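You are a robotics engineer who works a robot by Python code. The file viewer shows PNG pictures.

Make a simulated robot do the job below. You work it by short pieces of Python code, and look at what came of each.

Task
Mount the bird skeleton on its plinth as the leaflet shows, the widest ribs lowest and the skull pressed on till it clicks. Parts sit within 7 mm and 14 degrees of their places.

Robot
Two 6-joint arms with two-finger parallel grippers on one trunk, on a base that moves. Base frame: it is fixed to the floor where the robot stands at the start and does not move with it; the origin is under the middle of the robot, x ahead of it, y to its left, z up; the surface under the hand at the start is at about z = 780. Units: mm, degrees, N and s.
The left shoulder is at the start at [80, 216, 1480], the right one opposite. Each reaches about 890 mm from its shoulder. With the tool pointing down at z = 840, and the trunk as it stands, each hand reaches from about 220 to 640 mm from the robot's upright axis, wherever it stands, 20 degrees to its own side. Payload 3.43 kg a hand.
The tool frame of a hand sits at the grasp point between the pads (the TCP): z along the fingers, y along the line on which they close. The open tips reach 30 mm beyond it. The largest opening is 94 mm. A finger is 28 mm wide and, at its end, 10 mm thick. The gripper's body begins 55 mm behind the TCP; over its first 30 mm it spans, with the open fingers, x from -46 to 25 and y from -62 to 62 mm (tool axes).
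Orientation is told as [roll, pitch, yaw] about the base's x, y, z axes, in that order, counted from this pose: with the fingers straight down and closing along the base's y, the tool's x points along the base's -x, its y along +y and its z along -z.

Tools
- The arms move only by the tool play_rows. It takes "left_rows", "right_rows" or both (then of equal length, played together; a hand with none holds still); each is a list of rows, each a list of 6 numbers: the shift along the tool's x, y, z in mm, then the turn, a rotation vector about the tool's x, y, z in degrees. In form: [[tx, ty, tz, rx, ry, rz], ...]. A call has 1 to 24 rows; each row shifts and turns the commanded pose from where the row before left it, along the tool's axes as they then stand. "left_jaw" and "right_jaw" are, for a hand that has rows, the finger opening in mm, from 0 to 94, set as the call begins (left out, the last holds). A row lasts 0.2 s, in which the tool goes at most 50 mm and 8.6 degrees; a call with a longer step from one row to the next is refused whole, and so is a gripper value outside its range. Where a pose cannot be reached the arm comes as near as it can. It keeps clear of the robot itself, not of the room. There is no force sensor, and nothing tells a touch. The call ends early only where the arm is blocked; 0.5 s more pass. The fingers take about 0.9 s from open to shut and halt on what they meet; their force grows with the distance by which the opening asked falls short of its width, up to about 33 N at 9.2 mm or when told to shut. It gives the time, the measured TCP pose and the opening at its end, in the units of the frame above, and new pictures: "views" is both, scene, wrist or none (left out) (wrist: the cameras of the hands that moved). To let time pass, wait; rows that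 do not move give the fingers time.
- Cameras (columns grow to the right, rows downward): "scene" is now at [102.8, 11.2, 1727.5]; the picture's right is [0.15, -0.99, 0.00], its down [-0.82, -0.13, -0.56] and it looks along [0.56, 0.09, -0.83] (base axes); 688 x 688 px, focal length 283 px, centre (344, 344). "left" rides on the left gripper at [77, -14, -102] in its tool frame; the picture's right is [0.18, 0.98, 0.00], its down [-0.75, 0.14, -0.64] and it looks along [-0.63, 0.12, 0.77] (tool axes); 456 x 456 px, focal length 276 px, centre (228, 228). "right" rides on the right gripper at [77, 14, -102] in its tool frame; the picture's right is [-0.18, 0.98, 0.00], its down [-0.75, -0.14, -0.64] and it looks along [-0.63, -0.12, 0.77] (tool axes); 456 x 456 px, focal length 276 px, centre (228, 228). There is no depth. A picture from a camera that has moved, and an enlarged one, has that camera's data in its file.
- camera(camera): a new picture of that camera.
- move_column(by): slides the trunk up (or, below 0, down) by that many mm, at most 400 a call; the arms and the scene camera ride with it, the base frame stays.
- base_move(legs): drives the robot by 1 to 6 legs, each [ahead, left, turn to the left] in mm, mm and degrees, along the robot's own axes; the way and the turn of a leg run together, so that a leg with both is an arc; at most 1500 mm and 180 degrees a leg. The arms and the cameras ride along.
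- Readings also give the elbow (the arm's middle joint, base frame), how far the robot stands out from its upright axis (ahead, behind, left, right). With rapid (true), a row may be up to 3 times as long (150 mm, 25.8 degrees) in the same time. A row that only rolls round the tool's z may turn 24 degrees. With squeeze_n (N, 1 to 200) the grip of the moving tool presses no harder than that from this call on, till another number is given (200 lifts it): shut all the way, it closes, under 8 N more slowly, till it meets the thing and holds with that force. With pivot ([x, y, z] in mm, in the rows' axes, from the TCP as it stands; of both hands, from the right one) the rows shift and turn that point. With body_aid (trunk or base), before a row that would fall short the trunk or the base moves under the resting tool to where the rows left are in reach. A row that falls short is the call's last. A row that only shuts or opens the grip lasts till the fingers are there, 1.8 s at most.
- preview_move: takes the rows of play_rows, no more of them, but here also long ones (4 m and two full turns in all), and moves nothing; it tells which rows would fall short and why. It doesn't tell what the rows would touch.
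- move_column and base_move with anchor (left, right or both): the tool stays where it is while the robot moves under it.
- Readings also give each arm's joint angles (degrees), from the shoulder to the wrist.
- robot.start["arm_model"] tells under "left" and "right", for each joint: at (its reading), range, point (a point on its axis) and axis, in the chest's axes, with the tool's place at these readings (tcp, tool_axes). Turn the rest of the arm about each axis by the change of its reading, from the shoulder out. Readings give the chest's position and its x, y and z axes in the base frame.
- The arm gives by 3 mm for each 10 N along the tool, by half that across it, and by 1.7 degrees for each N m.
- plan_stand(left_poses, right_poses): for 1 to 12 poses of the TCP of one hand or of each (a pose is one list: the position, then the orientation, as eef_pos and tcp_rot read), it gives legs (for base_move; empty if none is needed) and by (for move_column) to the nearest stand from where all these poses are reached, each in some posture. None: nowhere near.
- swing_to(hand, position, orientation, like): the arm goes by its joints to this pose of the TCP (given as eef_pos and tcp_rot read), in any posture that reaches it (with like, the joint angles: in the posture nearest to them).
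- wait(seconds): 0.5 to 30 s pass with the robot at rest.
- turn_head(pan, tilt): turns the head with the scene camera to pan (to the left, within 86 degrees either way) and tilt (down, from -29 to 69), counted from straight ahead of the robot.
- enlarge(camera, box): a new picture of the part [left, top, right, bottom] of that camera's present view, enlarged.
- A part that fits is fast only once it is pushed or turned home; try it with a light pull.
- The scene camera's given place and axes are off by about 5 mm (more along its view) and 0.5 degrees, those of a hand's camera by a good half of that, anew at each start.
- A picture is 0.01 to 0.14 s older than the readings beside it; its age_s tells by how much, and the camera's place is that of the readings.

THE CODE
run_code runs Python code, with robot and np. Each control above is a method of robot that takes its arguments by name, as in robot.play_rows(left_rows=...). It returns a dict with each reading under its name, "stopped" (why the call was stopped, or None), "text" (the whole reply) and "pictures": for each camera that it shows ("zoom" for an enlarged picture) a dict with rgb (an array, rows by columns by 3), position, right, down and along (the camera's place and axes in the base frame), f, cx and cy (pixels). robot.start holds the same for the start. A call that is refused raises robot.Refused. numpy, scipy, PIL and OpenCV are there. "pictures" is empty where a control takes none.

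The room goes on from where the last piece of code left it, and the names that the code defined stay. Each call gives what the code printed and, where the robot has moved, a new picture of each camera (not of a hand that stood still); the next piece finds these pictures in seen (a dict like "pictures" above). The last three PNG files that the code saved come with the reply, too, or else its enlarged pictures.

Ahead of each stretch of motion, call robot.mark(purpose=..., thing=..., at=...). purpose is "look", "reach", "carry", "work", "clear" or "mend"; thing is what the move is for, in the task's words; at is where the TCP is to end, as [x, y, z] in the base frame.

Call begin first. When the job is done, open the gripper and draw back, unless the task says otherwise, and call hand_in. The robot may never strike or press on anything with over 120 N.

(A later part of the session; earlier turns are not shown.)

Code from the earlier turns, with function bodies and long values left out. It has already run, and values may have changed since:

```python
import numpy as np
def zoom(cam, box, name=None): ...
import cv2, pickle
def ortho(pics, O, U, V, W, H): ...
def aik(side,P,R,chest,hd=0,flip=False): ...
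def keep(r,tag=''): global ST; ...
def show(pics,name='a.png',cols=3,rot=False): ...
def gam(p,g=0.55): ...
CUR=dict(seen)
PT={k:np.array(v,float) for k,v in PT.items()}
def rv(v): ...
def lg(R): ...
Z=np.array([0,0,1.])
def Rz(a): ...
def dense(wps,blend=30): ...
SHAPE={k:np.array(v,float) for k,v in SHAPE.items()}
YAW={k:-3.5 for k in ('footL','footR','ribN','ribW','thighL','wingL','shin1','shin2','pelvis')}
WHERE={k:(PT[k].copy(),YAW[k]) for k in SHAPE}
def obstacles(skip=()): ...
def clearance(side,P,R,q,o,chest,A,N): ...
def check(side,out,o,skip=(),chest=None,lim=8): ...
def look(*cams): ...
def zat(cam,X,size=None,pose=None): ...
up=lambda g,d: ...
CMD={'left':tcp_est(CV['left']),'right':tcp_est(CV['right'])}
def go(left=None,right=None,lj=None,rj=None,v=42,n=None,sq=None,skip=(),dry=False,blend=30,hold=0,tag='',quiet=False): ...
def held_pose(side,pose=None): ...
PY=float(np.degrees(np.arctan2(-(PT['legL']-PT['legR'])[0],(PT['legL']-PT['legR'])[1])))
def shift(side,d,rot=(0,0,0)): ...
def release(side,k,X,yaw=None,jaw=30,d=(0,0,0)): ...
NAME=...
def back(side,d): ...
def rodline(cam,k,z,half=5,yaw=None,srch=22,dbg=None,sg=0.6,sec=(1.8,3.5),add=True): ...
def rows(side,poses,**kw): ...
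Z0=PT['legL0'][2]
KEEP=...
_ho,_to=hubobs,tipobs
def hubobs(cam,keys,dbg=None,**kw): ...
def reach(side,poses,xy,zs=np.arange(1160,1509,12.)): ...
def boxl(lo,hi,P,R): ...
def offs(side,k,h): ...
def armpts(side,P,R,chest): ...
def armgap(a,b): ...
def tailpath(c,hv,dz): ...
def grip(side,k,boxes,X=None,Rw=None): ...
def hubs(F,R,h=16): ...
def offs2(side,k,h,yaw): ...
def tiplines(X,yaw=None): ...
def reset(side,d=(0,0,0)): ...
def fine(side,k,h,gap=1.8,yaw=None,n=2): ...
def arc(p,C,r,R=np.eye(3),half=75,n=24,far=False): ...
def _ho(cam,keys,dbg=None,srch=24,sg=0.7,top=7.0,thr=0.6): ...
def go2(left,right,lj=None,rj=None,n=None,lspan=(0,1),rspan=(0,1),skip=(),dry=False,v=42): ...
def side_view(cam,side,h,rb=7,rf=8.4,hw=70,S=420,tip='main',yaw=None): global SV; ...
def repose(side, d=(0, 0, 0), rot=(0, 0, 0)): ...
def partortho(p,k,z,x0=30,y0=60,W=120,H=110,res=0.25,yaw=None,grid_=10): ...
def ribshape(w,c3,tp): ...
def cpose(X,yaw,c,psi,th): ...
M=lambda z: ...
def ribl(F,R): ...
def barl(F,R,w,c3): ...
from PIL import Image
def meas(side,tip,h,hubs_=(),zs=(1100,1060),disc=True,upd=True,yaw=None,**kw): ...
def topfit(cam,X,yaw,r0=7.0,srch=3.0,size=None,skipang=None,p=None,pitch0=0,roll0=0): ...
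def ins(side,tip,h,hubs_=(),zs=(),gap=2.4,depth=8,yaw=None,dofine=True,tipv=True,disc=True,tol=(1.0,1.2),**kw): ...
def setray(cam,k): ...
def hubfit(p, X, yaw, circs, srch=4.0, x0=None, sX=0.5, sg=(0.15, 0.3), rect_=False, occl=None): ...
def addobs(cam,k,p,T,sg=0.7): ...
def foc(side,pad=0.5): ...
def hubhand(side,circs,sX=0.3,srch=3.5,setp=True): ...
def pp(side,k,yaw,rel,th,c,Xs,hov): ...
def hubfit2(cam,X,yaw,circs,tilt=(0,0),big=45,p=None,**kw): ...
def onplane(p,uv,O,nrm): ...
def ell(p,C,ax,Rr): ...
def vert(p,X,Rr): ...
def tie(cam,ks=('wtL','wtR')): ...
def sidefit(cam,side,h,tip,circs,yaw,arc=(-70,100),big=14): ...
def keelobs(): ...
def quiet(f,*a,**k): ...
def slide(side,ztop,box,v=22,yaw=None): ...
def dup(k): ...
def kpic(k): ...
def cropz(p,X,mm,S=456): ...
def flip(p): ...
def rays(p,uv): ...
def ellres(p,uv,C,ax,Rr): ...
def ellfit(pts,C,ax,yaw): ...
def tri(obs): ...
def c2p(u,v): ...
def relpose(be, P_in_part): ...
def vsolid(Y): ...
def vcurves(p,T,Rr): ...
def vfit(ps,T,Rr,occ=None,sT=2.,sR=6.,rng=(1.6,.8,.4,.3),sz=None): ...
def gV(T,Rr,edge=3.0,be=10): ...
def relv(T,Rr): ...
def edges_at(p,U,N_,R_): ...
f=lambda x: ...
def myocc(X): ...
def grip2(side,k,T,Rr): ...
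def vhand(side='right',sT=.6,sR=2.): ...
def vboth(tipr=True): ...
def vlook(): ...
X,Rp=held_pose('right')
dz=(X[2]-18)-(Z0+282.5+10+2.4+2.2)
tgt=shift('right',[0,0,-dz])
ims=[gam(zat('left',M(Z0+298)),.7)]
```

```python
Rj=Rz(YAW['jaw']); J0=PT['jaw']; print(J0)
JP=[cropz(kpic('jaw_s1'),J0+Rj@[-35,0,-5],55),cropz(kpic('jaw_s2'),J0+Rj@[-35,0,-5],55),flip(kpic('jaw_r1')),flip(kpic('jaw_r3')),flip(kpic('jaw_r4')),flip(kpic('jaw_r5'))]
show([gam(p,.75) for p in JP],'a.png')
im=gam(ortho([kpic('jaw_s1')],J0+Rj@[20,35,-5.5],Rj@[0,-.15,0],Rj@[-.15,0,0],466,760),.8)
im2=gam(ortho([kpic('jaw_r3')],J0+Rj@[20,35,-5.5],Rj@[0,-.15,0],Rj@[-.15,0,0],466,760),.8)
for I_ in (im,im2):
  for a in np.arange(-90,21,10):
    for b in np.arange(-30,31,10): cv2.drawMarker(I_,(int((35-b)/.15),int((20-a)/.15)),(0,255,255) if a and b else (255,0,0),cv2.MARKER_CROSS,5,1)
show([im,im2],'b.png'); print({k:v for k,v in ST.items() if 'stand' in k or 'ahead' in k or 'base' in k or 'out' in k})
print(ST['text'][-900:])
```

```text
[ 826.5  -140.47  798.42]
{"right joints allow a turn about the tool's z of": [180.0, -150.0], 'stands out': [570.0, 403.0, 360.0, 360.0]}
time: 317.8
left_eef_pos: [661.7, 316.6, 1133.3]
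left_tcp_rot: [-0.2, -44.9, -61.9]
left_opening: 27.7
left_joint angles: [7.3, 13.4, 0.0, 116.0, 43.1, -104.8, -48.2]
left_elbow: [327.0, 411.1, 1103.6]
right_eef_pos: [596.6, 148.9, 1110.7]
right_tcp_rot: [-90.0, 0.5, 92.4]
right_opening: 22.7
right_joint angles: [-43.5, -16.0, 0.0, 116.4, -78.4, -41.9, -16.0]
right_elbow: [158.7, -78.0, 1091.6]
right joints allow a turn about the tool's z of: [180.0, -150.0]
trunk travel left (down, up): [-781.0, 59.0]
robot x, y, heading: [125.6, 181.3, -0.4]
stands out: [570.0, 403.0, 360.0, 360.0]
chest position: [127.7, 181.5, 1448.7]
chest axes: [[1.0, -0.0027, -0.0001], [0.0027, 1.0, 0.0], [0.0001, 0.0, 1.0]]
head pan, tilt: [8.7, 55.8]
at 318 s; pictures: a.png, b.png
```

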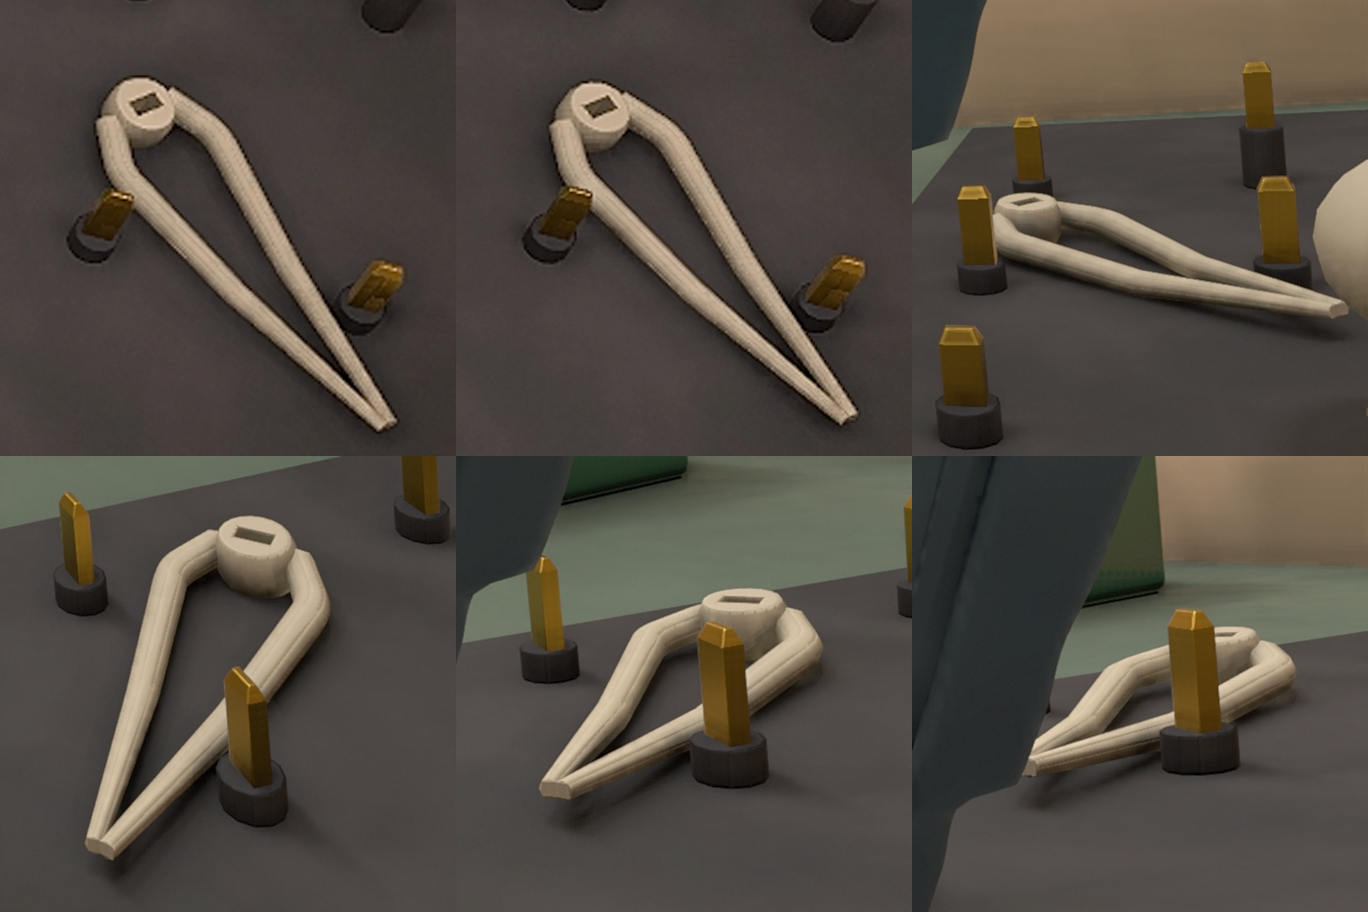

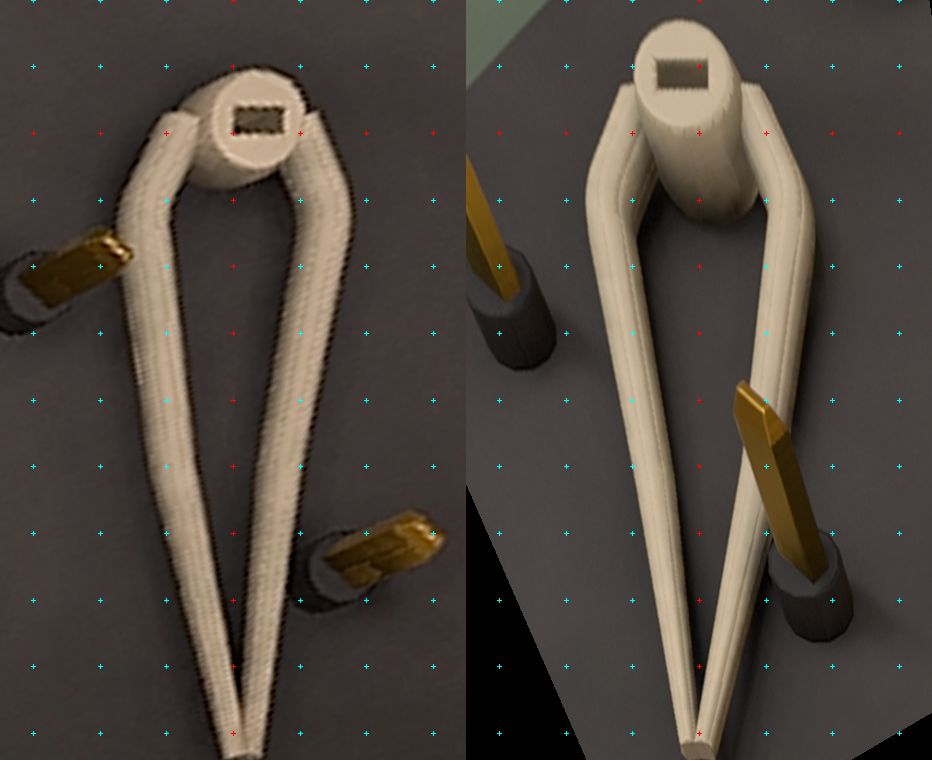

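```python
SH=[[0,0,-5,6.5]]
for s in (1,-1):
    K_=np.array([[3,8.5,-5,3.2],[-11,13.5,-5.3,3.4],[-54,8,-7,3],[-93,1.2,-7,1.8]])*[1,s,1,1]
    for i in range(3):
        for t in np.linspace(0,1,[5,12,12][i],endpoint=False): SH.append(K_[i]*(1-t)+K_[i+1]*t)
    SH.append(K_[3])
SHAPE['jaw']=np.array(SH,float); WHERE['jaw']=(PT['jaw'].copy(),YAW['jaw'])
xy=np.array(ST['chest position'][:2]); zall=np.arange(1040,1509,12.)
def pp2(c,rel,th,o,dxy=(0,0)):
    g=cpose(PT['jaw'],YAW['jaw'],c,rel,th); A,N_=obstacles(('jaw',)); cl=clearance('right',*g,None,o,None,A,N_); cl={a:(round(float(b[0]),1),b[1]) for a,b in cl.items() if b[0]<12}
    print(c,rel,th,dxy,'pick',reach('right',[g,up(g,30)],xy+dxy,zall),'place',reach('right',[cpose(M(Z0+311),PY,c,rel,th),cpose(PT['main']+Z*24,PY,c,rel,th)],xy+dxy,zall),cl)
for th in (35,45):
    for rel in (78,90): pp2((0,0,-8),rel,th,21)
for d in [(80,0),(80,-80),(120,-40)]: pp2((0,0,-8),80,42,21,d)
for th in (30,35,38,42):
    pp2((-24,11.8,-9.3),7.3,th,13); pp2((-24,-11.8,-9.3),-7.3,th,13)
Image.fromarray(np.zeros((8,8,3),np.uint8)).save('a.png')
```

```text
(0, 0, -8) 78 35 (0, 0) pick NO(-99) place 1484-1508(6) {'tipA': (2.9, 'bench'), 'tipB': (2.9, 'bench'), 'fingB': (8.0, 'post_thighR')}
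(0, 0, -8) 90 35 (0, 0) pick NO(-99) place NO(1) {'tipA': (2.9, 'bench'), 'tipB': (2.9, 'bench'), 'fingB': (7.9, 'post_thighR'), 'cam': (4.9, 'post_keel')}
(0, 0, -8) 78 45 (0, 0) pick NO(-99) place 1424-1508(14) {'tipA': (2.9, 'bench'), 'tipB': (2.9, 'bench'), 'fingB': (7.3, 'post_thighR')}
(0, 0, -8) 90 45 (0, 0) pick NO(-99) place 1472-1508(7) {'tipA': (2.9, 'bench'), 'tipB': (2.9, 'bench'), 'fingB': (3.8, 'post_thighR'), 'cam': (-4.0, 'post_keel')}
(0, 0, -8) 80 42 (80, 0) pick NO(-5) place 1472-1508(9) {'tipA': (2.9, 'bench'), 'tipB': (2.9, 'bench'), 'fingB': (6.8, 'post_thighR')}
(0, 0, -8) 80 42 (80, -80) pick 1256-1256(2) place 1436-1508(15) {'tipA': (2.9, 'bench'), 'tipB': (2.9, 'bench'), 'fingB': (6.8, 'post_thighR')}
(0, 0, -8) 80 42 (120, -40) pick 1304-1304(2) place 1460-1508(11) {'tipA': (2.9, 'bench'), 'tipB': (2.9, 'bench'), 'fingB': (6.8, 'post_thighR')}
(-24, 11.8, -9.3) 7.3 30 (0, 0) pick 1076-1412(28) place 1484-1508(7) {'tipA': (-3.7, 'pegs'), 'tipB': (1.6, 'bench'), 'fingA': (2.3, 'pegs')}
(-24, -11.8, -9.3) -7.3 30 (0, 0) pick 1040-1412(31) place 1508-1508(3) {'tipA': (1.6, 'bench'), 'tipB': (1.6, 'bench')}
(-24, 11.8, -9.3) 7.3 35 (0, 0) pick 1052-1412(30) place 1460-1508(12) {'tipA': (-3.7, 'pegs'), 'tipB': (1.6, 'bench'), 'fingA': (2.9, 'pegs'), 'cam': (11.5, 'skull')}
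(-24, -11.8, -9.3) -7.3 35 (0, 0) pick 1040-1412(33) place 1484-1508(8) {'tipA': (1.6, 'bench'), 'tipB': (1.6, 'bench'), 'cam': (7.5, 'skull')}
(-24, 11.8, -9.3) 7.3 38 (0, 0) pick 1040-1412(30) place 1436-1508(14) {'tipA': (-3.7, 'pegs'), 'tipB': (1.6, 'bench'), 'fingA': (3.3, 'pegs'), 'cam': (7.5, 'skull')}
(-24, -11.8, -9.3) -7.3 38 (0, 0) pick 1040-1424(34) place 1460-1508(10) {'tipA': (1.6, 'bench'), 'tipB': (1.6, 'bench'), 'cam': (1.5, 'skull')}
(-24, 11.8, -9.3) 7.3 42 (0, 0) pick 1040-1412(32) place 1412-1508(13) {'tipA': (-3.7, 'pegs'), 'tipB': (1.6, 'bench'), 'fingA': (3.9, 'pegs'), 'cam': (2.6, 'skull')}
(-24, -11.8, -9.3) -7.3 42 (0, 0) pick 1040-1424(36) place 1436-1508(11) {'tipA': (1.6, 'bench'), 'tipB': (1.6, 'bench'), 'cam': (-7.8, 'skull')}
at 318 s; pictures: a.png
```

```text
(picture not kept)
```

```python
import inspect
pl=robot.camera(camera='left')['pictures']['left']; pr=robot.camera(camera='right')['pictures']['right']; ps=robot.camera(camera='scene')['pictures']['scene']
from PIL import Image
Image.fromarray(pl['rgb']).resize((912,912)).save('a.png');Image.fromarray(pr['rgb']).resize((912,912)).save('b.png');Image.fromarray(ps['rgb']).resize((1032,1032)).save('c.png')
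print(ST['text'] if 'text' in ST else ST.keys())
print(SHAPE.keys()); print({k:(np.round(v[0],1),round(v[1],1)) for k,v in WHERE.items()})
```

```text
time: 317.8
left_eef_pos: [661.7, 316.6, 1133.3]
left_tcp_rot: [-0.2, -44.9, -61.9]
left_opening: 27.7
left_joint angles: [7.3, 13.4, 0.0, 116.0, 43.1, -104.8, -48.2]
left_elbow: [327.0, 411.1, 1103.6]
right_eef_pos: [596.6, 148.9, 1110.7]
right_tcp_rot: [-90.0, 0.5, 92.4]
right_opening: 22.7
right_joint angles: [-43.5, -16.0, 0.0, 116.4, -78.4, -41.9, -16.0]
right_elbow: [158.7, -78.0, 1091.6]
right joints allow a turn about the tool's z of: [180.0, -150.0]
trunk travel left (down, up): [-781.0, 59.0]
robot x, y, heading: [125.6, 181.3, -0.4]
stands out: [570.0, 403.0, 360.0, 360.0]
chest position: [127.7, 181.5, 1448.7]
chest axes: [[1.0, -0.0027, -0.0001], [0.0027, 1.0, 0.0], [0.0001, 0.0, 1.0]]
head pan, tilt: [8.7, 55.8]
dict_keys(['footL', 'shin1', 'thighL', 'ribW', 'ribM', 'ribN', 'vA', 'pelvis', 'tail', 'wingL', 'wingR', 'keel', 'girdle', 'jaw', 'skull', 'footR', 'shin2', 'thighR', 'vB', 'vC', 'vD', 'pelvis2', 'pelvisV', 'ribW2'])
{'jaw': (array([ 826.5, -140.5,  798.4]), 32.3), 'skull': (array([ 694.4, -193.9,  835.2]), -10.3), 'footL': (array([590. , 181.8, 825.3]), -7.1), 'footR': (array([583.6, 130.2, 825.4]), -7.1), 'shin2': (array([583.6, 130.1, 893.3]), -7.1), 'shin1': (array([590.1, 181.7, 893.4]), -7.1), 'thighL': (array([590.4, 181.7, 909.3]), -7.1), 'thighR': (array([584.2, 130.2, 909.3]), -7.1), 'pelvis2': (array([628.9, 150.8, 930.4]), -7.1), 'ribW': (array([628.9, 150.8, 958.4]), -7.1), 'ribM': (array([628.9, 150.7, 985.7]), -7.1), 'ribN': (array([ 629. ,  150.7, 1013.7]), -7.1), 'girdle': (array([ 629. ,  150.7, 1033.7]), -7.1), 'wingL': (array([ 621.7,  211.5, 1035. ]), -7.1), 'wingR': (array([ 609.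 ,   92.9, 1036.6]), -7.1), 'keel': (array([ 549.7,  159.2, 1025.6]), -5.8), 'vA': (array([ 629.1,  150.7, 1051.8]), -7.1), 'vB': (array([ 629.1,  150.7, 1087.9]), -7.1), 'vC': (array([ 629.1,  150.8, 1069.9]), -7.1), 'vD': (array([ 629.2,  150.8, 1105.9]), -7.1)}
at 318 s; pictures: a.png, b.png, c.png
```

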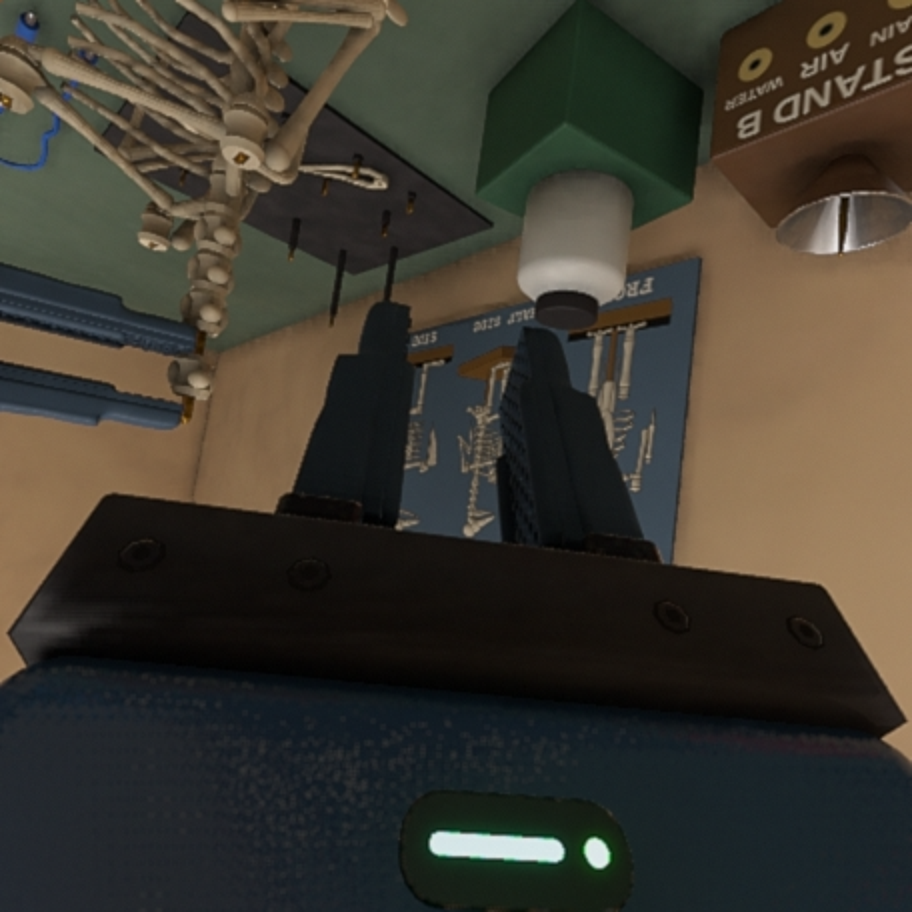

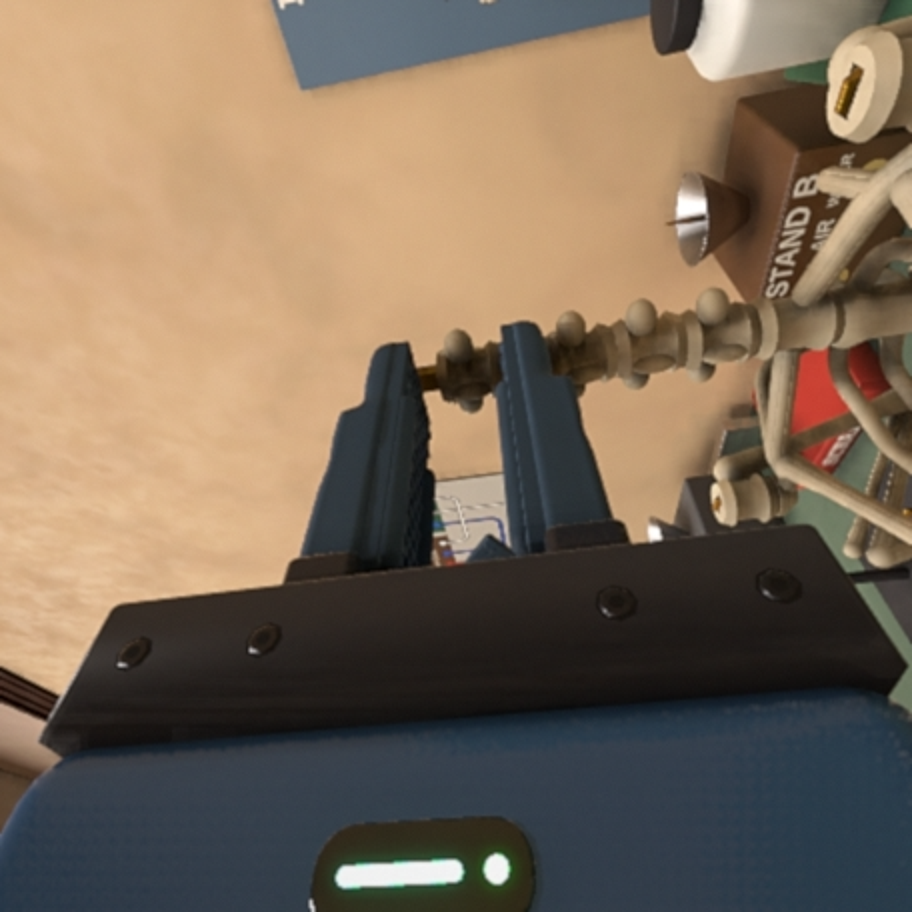

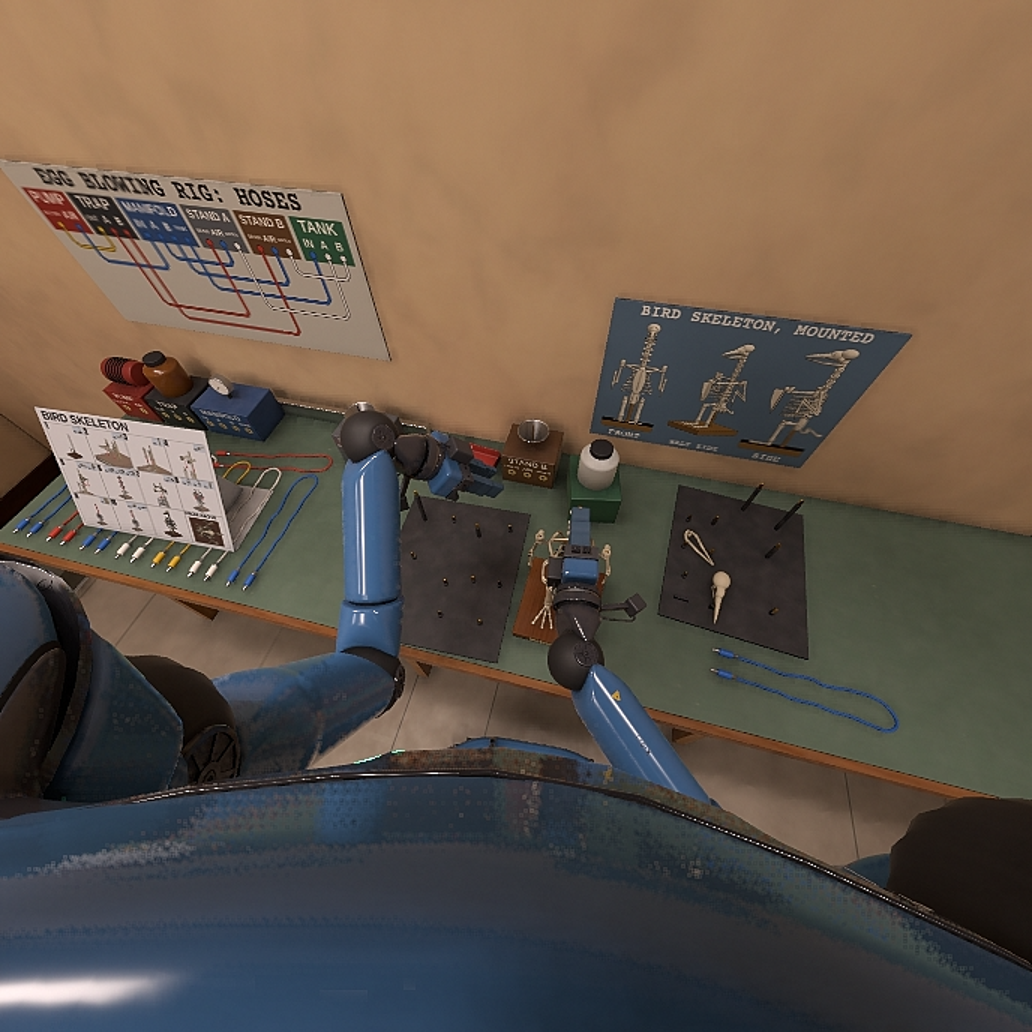

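```python
look('scene')
a=zat('scene',PT['jaw']+Rz(YAW['jaw'])@[-45,0,-5]); 
b=zoom('scene',[40,320,165,375])
c=zoom('scene',[480,215,595,315])
show([gam(a,.7),b,c],'a.png')
print(list(KEEP.keys()))
```

```text
['vA_l', 'vB_l', 'pelvis_l', 'pelvis_side', 'wingL_side', 'jaw_r', 'tail_r', 'wingR_keel_r', 'sk_s1', 'jaw_s1', 'keel_r1', 'sk_s2', 'jaw_s2', 'keel_r2', 'sk_r1', 'jaw_r1', 'sk_r1b', 'sk_l1', 'jaw_l1', 'sk_r2', 'sk_r2b', 'sk_r3', 'sk_r3w', 'jaw_r3', 'sk_r4', 'jaw_r4', 'skhub_r4', 'sk_r4w', 'sk_r5', 'jaw_r5']
at 318 s; pictures: none, as the robot has not moved
```

View a.png

```text
The path a.png is not an absolute path, it should start with `/`. Maybe you meant /a.png?
```

```python
show([gam(a,.7),b,c],'a.png')
show([gam(kpic(k),.7) for k in ['jaw_r','jaw_r1','jaw_r3','jaw_r4','jaw_r5','jaw_l1']],'b.png',rot=True)
show([gam(kpic(k),.7) for k in ['skhub_r4','sk_r4','sk_r5','sk_r3','sk_r1','sk_l1']],'c.png',rot=True)
```

```text
at 318 s; pictures: b.png, c.png
```

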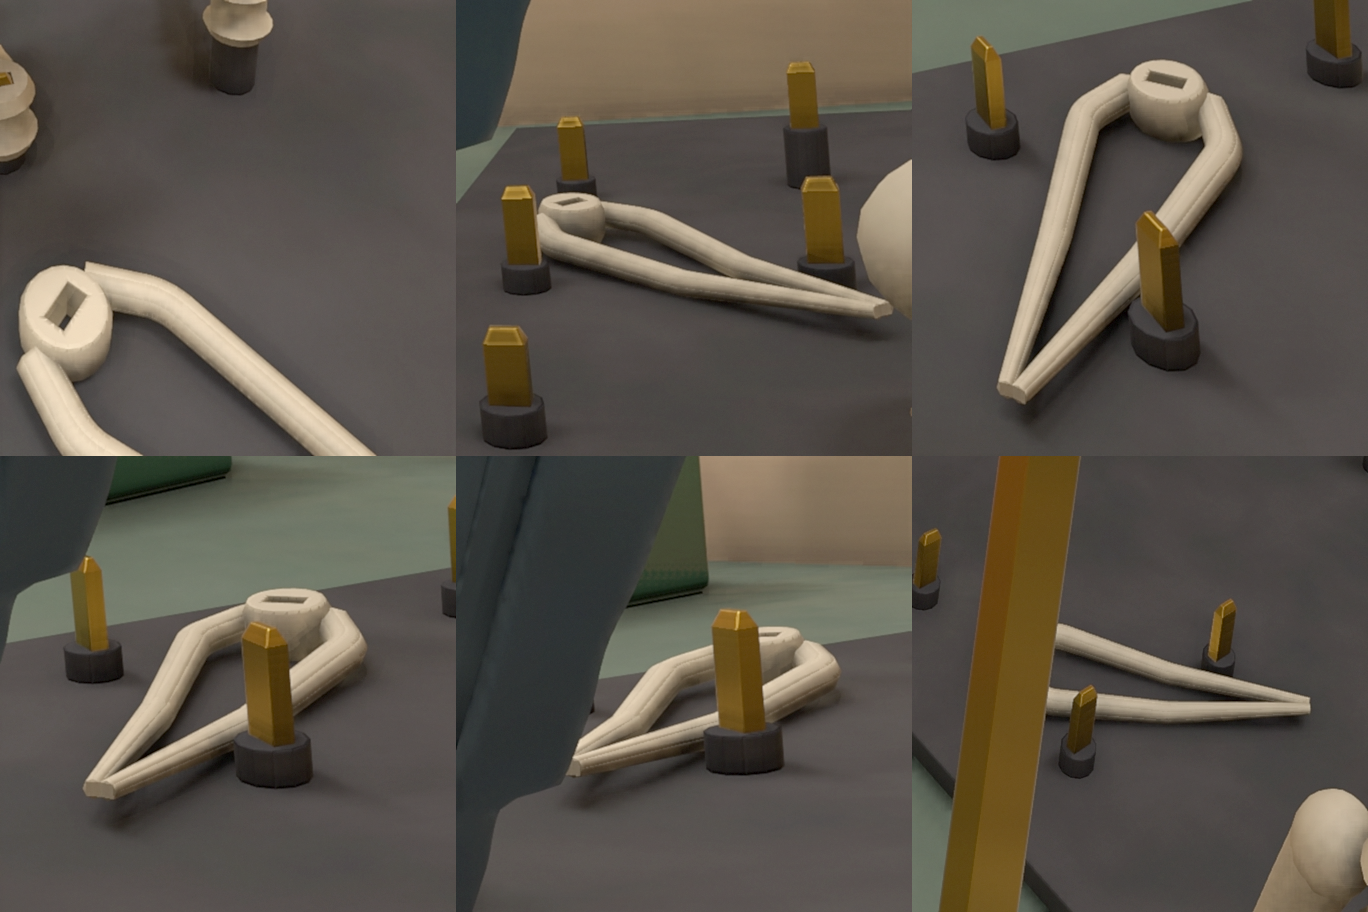

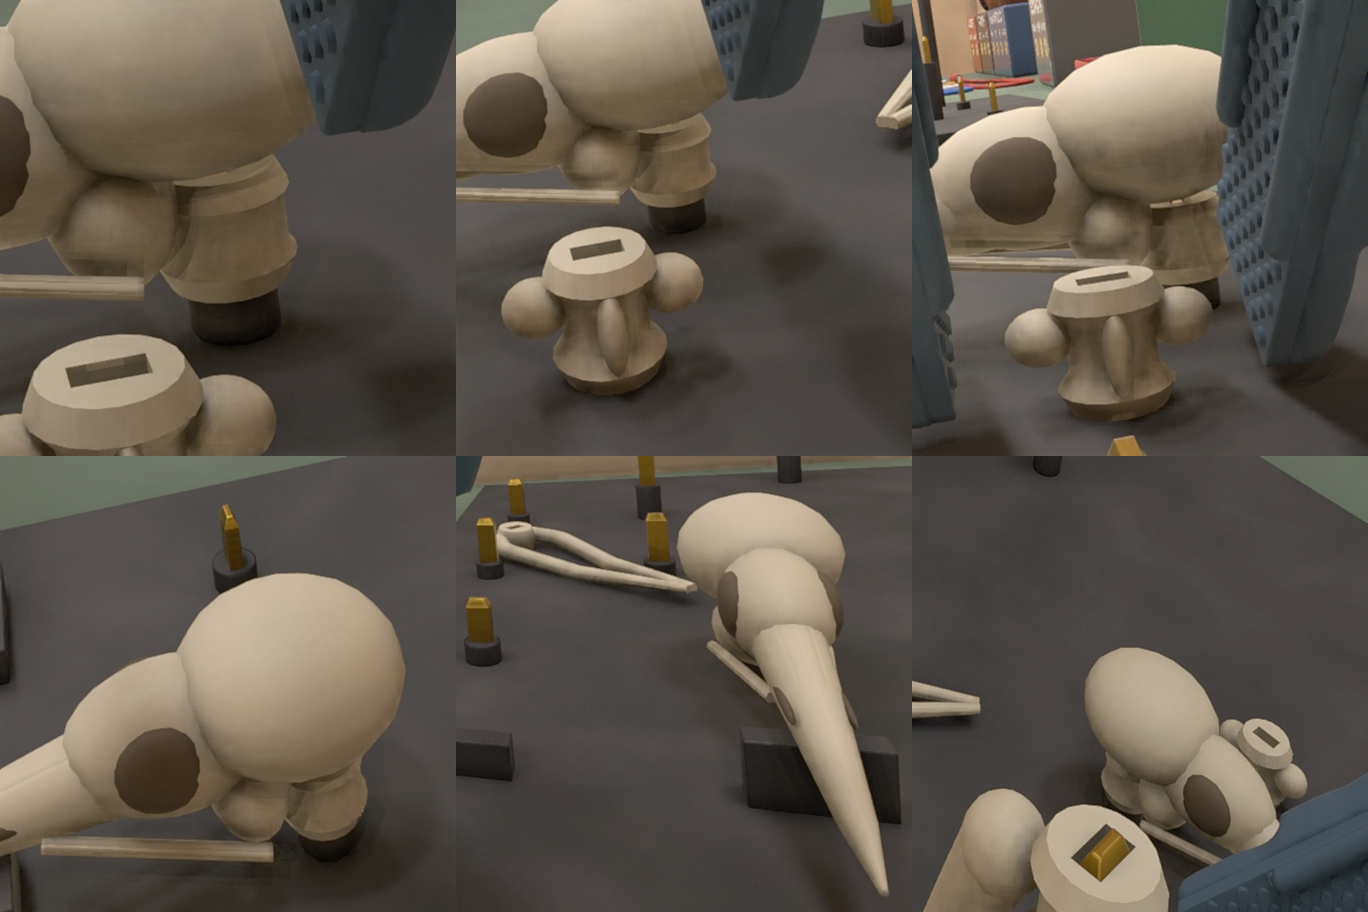

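```python
np.set_printoptions(precision=2,suppress=True)
print(SHAPE['jaw'][::3])
d=zoom('scene',[530,222,580,262]); e=zoom('scene',[470,220,515,255]); f_=zoom('scene',[98,335,160,372])
show([d,e,f_,b],'a.png',cols=2)
import os; print(os.getcwd(), os.listdir('.'))
```

```text
[[  0.     0.    -5.     6.5 ]
 [ -2.6   10.5   -5.12   3.28]
 [-11.    13.5   -5.3    3.4 ]
 [-21.75  12.12  -5.72   3.3 ]
 [-32.5   10.75  -6.15   3.2 ]
 [-43.25   9.38  -6.58   3.1 ]
 [-54.     8.    -7.     3.  ]
 [-63.75   6.3   -7.     2.7 ]
 [-73.5    4.6   -7.     2.4 ]
 [-83.25   2.9   -7.     2.1 ]
 [-93.     1.2   -7.     1.8 ]
 [ -2.6  -10.5   -5.12   3.28]
 [-11.   -13.5   -5.3    3.4 ]
 [-21.75 -12.12  -5.72   3.3 ]
 [-32.5  -10.75  -6.15   3.2 ]
 [-43.25  -9.38  -6.58   3.1 ]
 [-54.    -8.    -7.     3.  ]
 [-63.75  -6.3   -7.     2.7 ]
 [-73.5   -4.6   -7.     2.4 ]
 [-83.25  -2.9   -7.     2.1 ]
 [-93.    -1.2   -7.     1.8 ]]
/workdir/runs/start0 ['now.json', '.link', '.new', 'a.png', '.mark', 'c.png', '.shown', 't0.pkl', 'printed.txt', 'pics', 'm.png', 'b.png']
at 318 s; pictures: a.png
```

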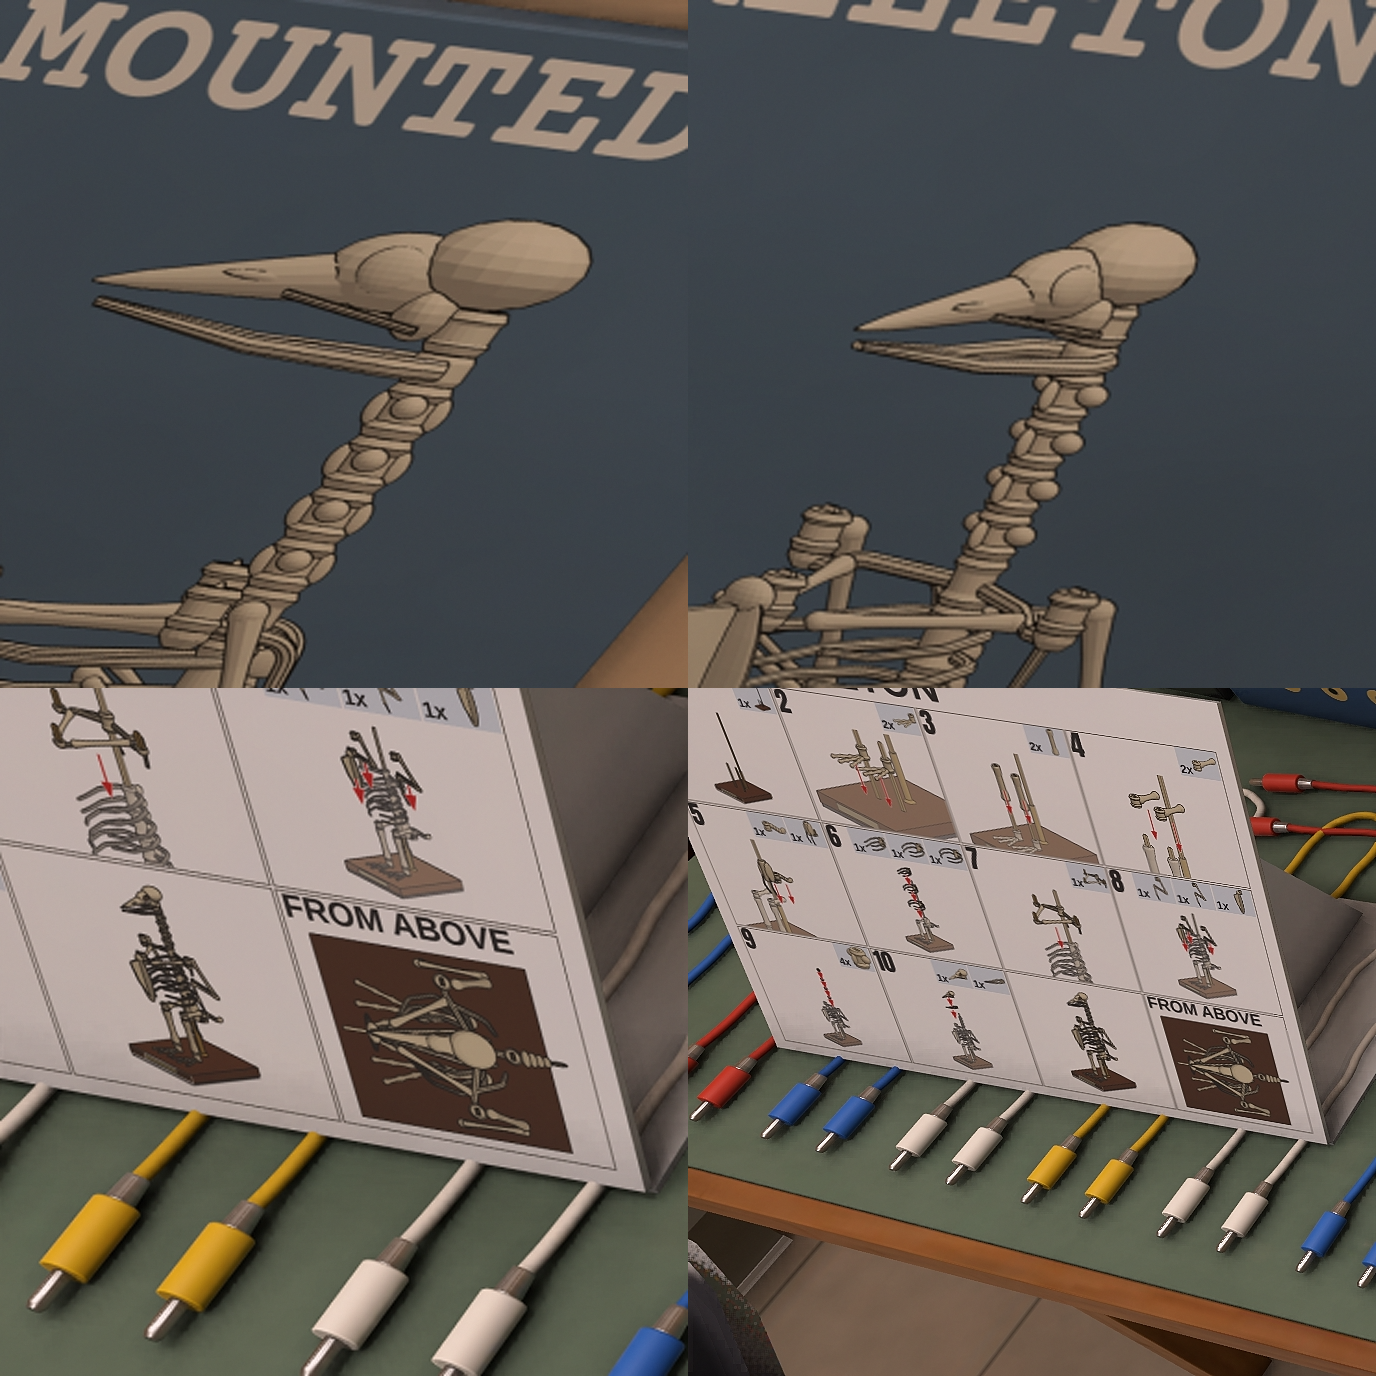

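```python
print(xy,zall[[0,-1]])
for c,rel,th in [((-24,-11.8,-9.3),-7.3,35),((-22,-12.1,-9.2),-7.3,35),((-28,-11.3,-9.3),-7.3,35),((-24,-11.8,-9.3),-7.3,36.5),((-24,-11.8,-9.3),-7.3,33)]:
    pp2(c,rel,th,13)
gJ=cpose(PT['jaw'],YAW['jaw'],(-24,-11.8,-9.3),-7.3,35)
ch=np.array(ST['chest position'])
print(gJ[0],aik('right',*up(gJ,100),ch),aik('right',*CMD['right'],ch))
b1=back('right',17)
sv=CMD['right']; CMD['right']=b1
def mixR(A,B,t): return A@rv(lg(A.T@B)*t)
pre=up(gJ,100)
for w1 in [(b1[0]+[0,-70,25],mixR(b1[1],pre[1],.12))]:
    W=[w1+(50,),(np.array([660,-90,1075.]),mixR(b1[1],pre[1],.7),80),pre]
    go(right=W,rj=13,dry=False and 0 or True)
    out,s=dense([b1]+W)
    for i in np.linspace(0,len(out)-1,12).astype(int): print(out[i][0].round(0),aik('right',*out[i],ch).round(0))
CMD['right']=sv
```

```text
[127.7 181.5] [1040. 1508.]
(-24, -11.8, -9.3) -7.3 35 (0, 0) pick 1040-1412(33) place 1484-1508(8) {'tipA': (1.6, 'bench'), 'tipB': (1.6, 'bench'), 'cam': (7.5, 'skull')}
(-22, -12.1, -9.2) -7.3 35 (0, 0) pick 1040-1412(33) place 1484-1508(8) {'tipA': (1.7, 'bench'), 'tipB': (1.7, 'bench'), 'cam': (6.4, 'skull')}
(-28, -11.3, -9.3) -7.3 35 (0, 0) pick 1040-1424(33) place 1484-1508(7) {'tipA': (1.6, 'bench'), 'tipB': (1.6, 'bench'), 'cam': (9.0, 'skull')}
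(-24, -11.8, -9.3) -7.3 36.5 (0, 0) pick 1040-1424(34) place 1472-1508(9) {'tipA': (1.6, 'bench'), 'tipB': (1.6, 'bench'), 'cam': (5.2, 'skull')}
(-24, -11.8, -9.3) -7.3 33 (0, 0) pick 1040-1412(32) place 1496-1508(6) {'tipA': (1.6, 'bench'), 'tipB': (1.6, 'bench'), 'cam': (10.5, 'skull')}
[ 807.11 -165.79  821.2 ] [ 20.17  29.76   0.    55.42  27.46 -61.85 -53.27] [-43.36 -16.1    0.   116.51 -78.39 -42.03 -15.97]
right joint margin 5.0 (array([-46., -18.,   0., 118., -80., -45., -15.]), 0.0) {}
rows 19 {'right': (585, array([27.7, 16.7, 36.3,  4.4,  2. ,  5.5]))} every row is in reach
[ 580.  148. 1112.] [-46. -18.   0. 118. -80. -45. -15.]
[ 580.  102. 1127.] [-39. -22.   0. 127. -66. -42. -23.]
[ 594.   49. 1126.] [-25. -23.   0. 132. -41. -42. -36.]
[ 606.   24. 1117.] [-18. -21.   0. 133. -27. -45. -42.]
[ 616.    1. 1109.] [-11. -19.   0. 133. -16. -49. -48.]
[ 628.  -23. 1099.] [ -4. -15.   0. 132.  -6. -55. -51.]
[ 639.  -46. 1091.] [  2. -12.   0. 130.   2. -62. -53.]
[ 696. -108. 1037.] [ 15.   3.   0. 111.  16. -73. -51.]
[ 727. -125. 1005.] [ 17.   9.   0.  99.  19. -72. -51.]
[ 754. -139.  976.] [ 18.  15.   0.  87.  21. -70. -51.]
[ 780. -152.  950.] [ 19.  21.   0.  74.  24. -67. -51.]
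[ 807. -166.  921.] [ 20.  30.   0.  55.  27. -62. -53.]
at 318 s; pictures: scene
```

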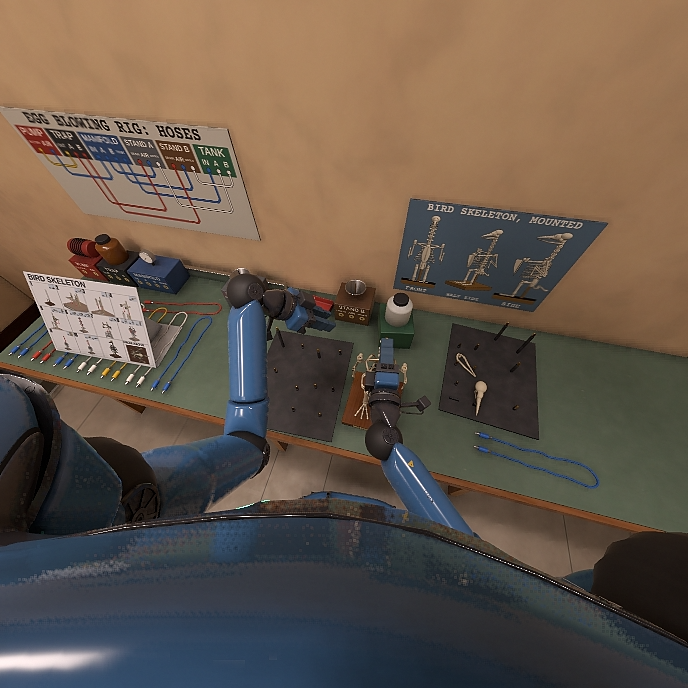

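```python
cJ=(-29,-11.2,-9.4); gJ=cpose(PT['jaw'],YAW['jaw'],cJ,-7.3,35); pp2(cJ,-7.3,35,12)
b1=back('right',17); P0,R0=CMD['right']
robot.mark(purpose='clear',thing=NAME['vD'],at=b1[0].round(1).tolist())
rows('right',[(P0-R0[:,2]*d,R0) for d in (4,11,17)])
pre=up(gJ,95)
robot.mark(purpose='reach',thing=NAME['jaw'],at=gJ[0].round(1).tolist())
W=[(b1[0]+[0,-70,20],mixR(b1[1],pre[1],.12),50),(np.array([660,-90,1065.]),mixR(b1[1],pre[1],.7),80),pre]
go(right=W,rj=12)
look('left','right','scene')
z1=zat('left',M(Z0+295),size=90); z2=zat('right',PT['jaw']+Rz(YAW['jaw'])@[-25,0,-5],size=120)
show([gam(z1,.7),gam(z2,.7),CUR['right']],'a.png',rot=True)
```

```text
(-29, -11.2, -9.4) -7.3 35 (0, 0) pick 1040-1424(33) place 1484-1508(7) {'tipA': (1.5, 'bench'), 'tipB': (1.5, 'bench'), 'cam': (9.0, 'skull')}
right t 318.8 read-cmd [ 1.37 -1.06 -0.31] [-68.46 -71.01  71.36] open 22.7  
right joint margin 5.0 (array([-46., -18.,   0., 118., -80., -45., -15.]), 0.0) {}
right t 323.1 read-cmd [ 0.54  0.65 -1.4 ] [ -57.94 -105.54   18.7 ] open 12.1 chest z 1448.7
at 323 s; pictures: scene, right, a.png
```

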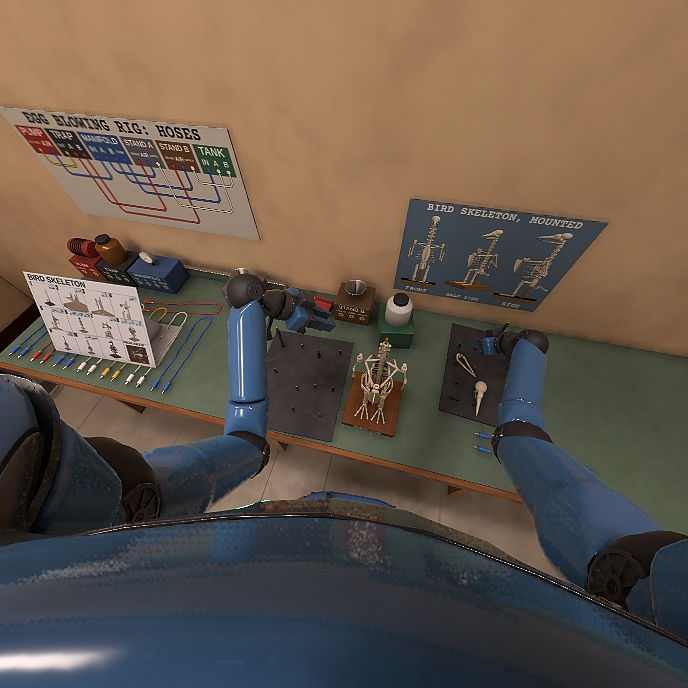

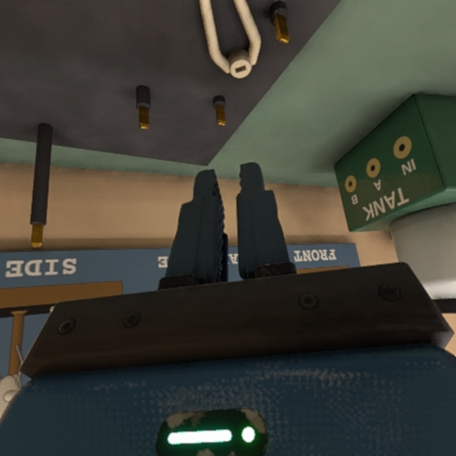

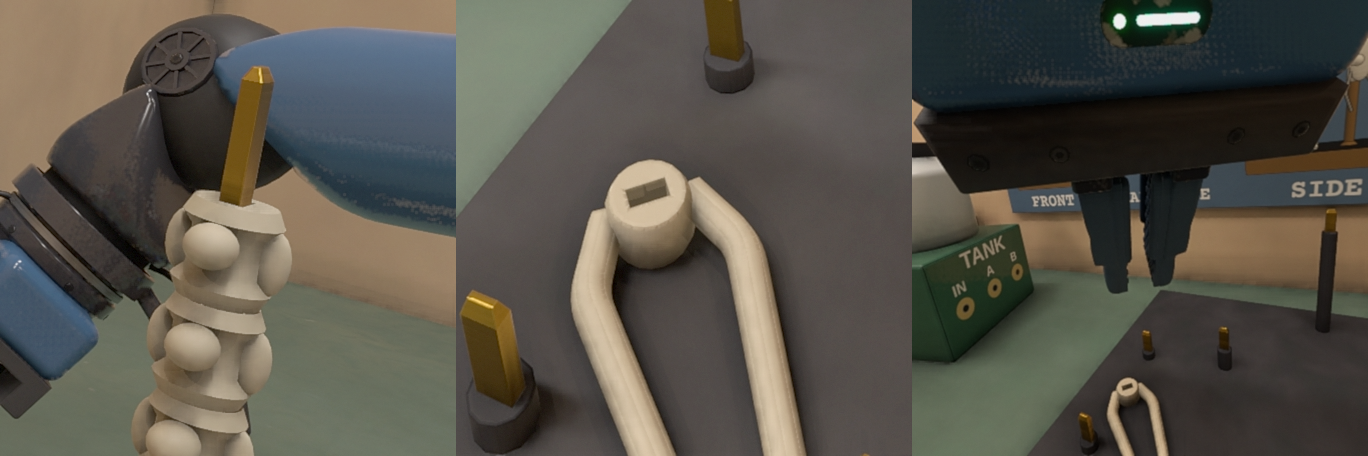

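```python
import dis
used={}
def names(code):
    s=set(i.argval for i in dis.get_instructions(code) if i.opname=='LOAD_GLOBAL')
    for c_ in code.co_consts:
        if hasattr(c_,'co_code'): s|=names(c_)
    return s
for k_,v_ in list(globals().items()):
    if inspect.isfunction(v_) and v_.__globals__ is globals():
        for n_ in names(v_.__code__):
            if n_ in globals() and not inspect.isfunction(globals()[n_]) and not inspect.ismodule(globals()[n_]): used.setdefault(n_,[]).append(k_)
print({k:v[:4] for k,v in used.items()})
```

```text
{'robot': ['zoom', 'go', 'look', 'preview'], 'X0': ['v', 'pts'], 'R0_': ['v', 'pts'], 'ze': ['v', 'pts'], 'Rot': ['fk', 'rpy2R', 'R2rpy', 'ik'], 'AM': ['fk', 'ik', '_prep'], 'R0': ['rpy2R', 'R2rpy'], 'IDX': ['ik'], 'Rr': ['test'], 'L': ['test'], 'PR': ['_aik'], 'ZS': ['zr_'], 'gp': ['jobs', 'jobs2'], 'LOG': ['keep', 'probe', 'probe2'], 'CUR': ['zoomat', 'look', 'zat', 'obs_slots'], 'CROPS': ['crops', 'cpick', 'setm', 'savetpl'], 'VIEWS': ['addview', 'est', 'BA', 'tcp_est'], 'NOM': ['handeye'], 'CAL': ['handeye', 'est', 'BA'], 'DN': ['handeye', 'BA'], 'FOBS': ['BA'], 'FP': ['BA'], 'OBS': ['BA', 'obs_slots', 'setm', 'savetpl'], 'PT': ['BA', 'clearance', 'obs_slots', 'jobs2'], 'CON': ['BA', 'rodline', 'dup'], 'Z': ['Rz', 'up', 'jobs2', 'rodline'], 'SHAPE': ['obstacles', 'clearance', 'record'], 'WHERE': ['obstacles', 'grabbed', 'release', 'update'], 'FIX': ['obstacles', 'refix'], 'HELD': ['clearance', 'grabbed', 'hold_at', 'held_pose'], 'PY': ['clearance', 'jobs2', 'shift', 'release'], 'ST': ['check', 'look', 'qpose', 'record'], 'CMD': ['go', 'preview', '_go', 'sync'], 'JAW': ['go', '_go', 'release', 'close'], 'NV': ['look'], 'CV': ['look', 'zat', 'obs_slots', 'sync'], 'DET': ['obs_slots'], 'YAW': ['jobs2', 'grabbed', 'gat',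 'record'], 'MK': ['marks', 'setm', 'savetpl'], 'BAINFO': ['relcov'], 'TPL': ['savetpl', 'auto'], 'NAME': ['release'], 'IH': ['record', 'update', 'grip', 'reset'], 'TIPYAW': ['tiplines'], 'xy': ['pp', 'pp2'], 'zs': ['pp'], 'WC': ['tie'], 'Z0': ['slide', 'pp2'], 'KEEP': ['kpic'], 'SP': ['ellfit'], 'off': ['ellfit'], 'ELL': ['vsolid', 'vcurves'], 'P': ['myocc'], 'R': ['myocc'], 'prc': ['myocc'], 'zall': ['pp2']}
at 323 s; pictures: none, as the robot has not moved
```

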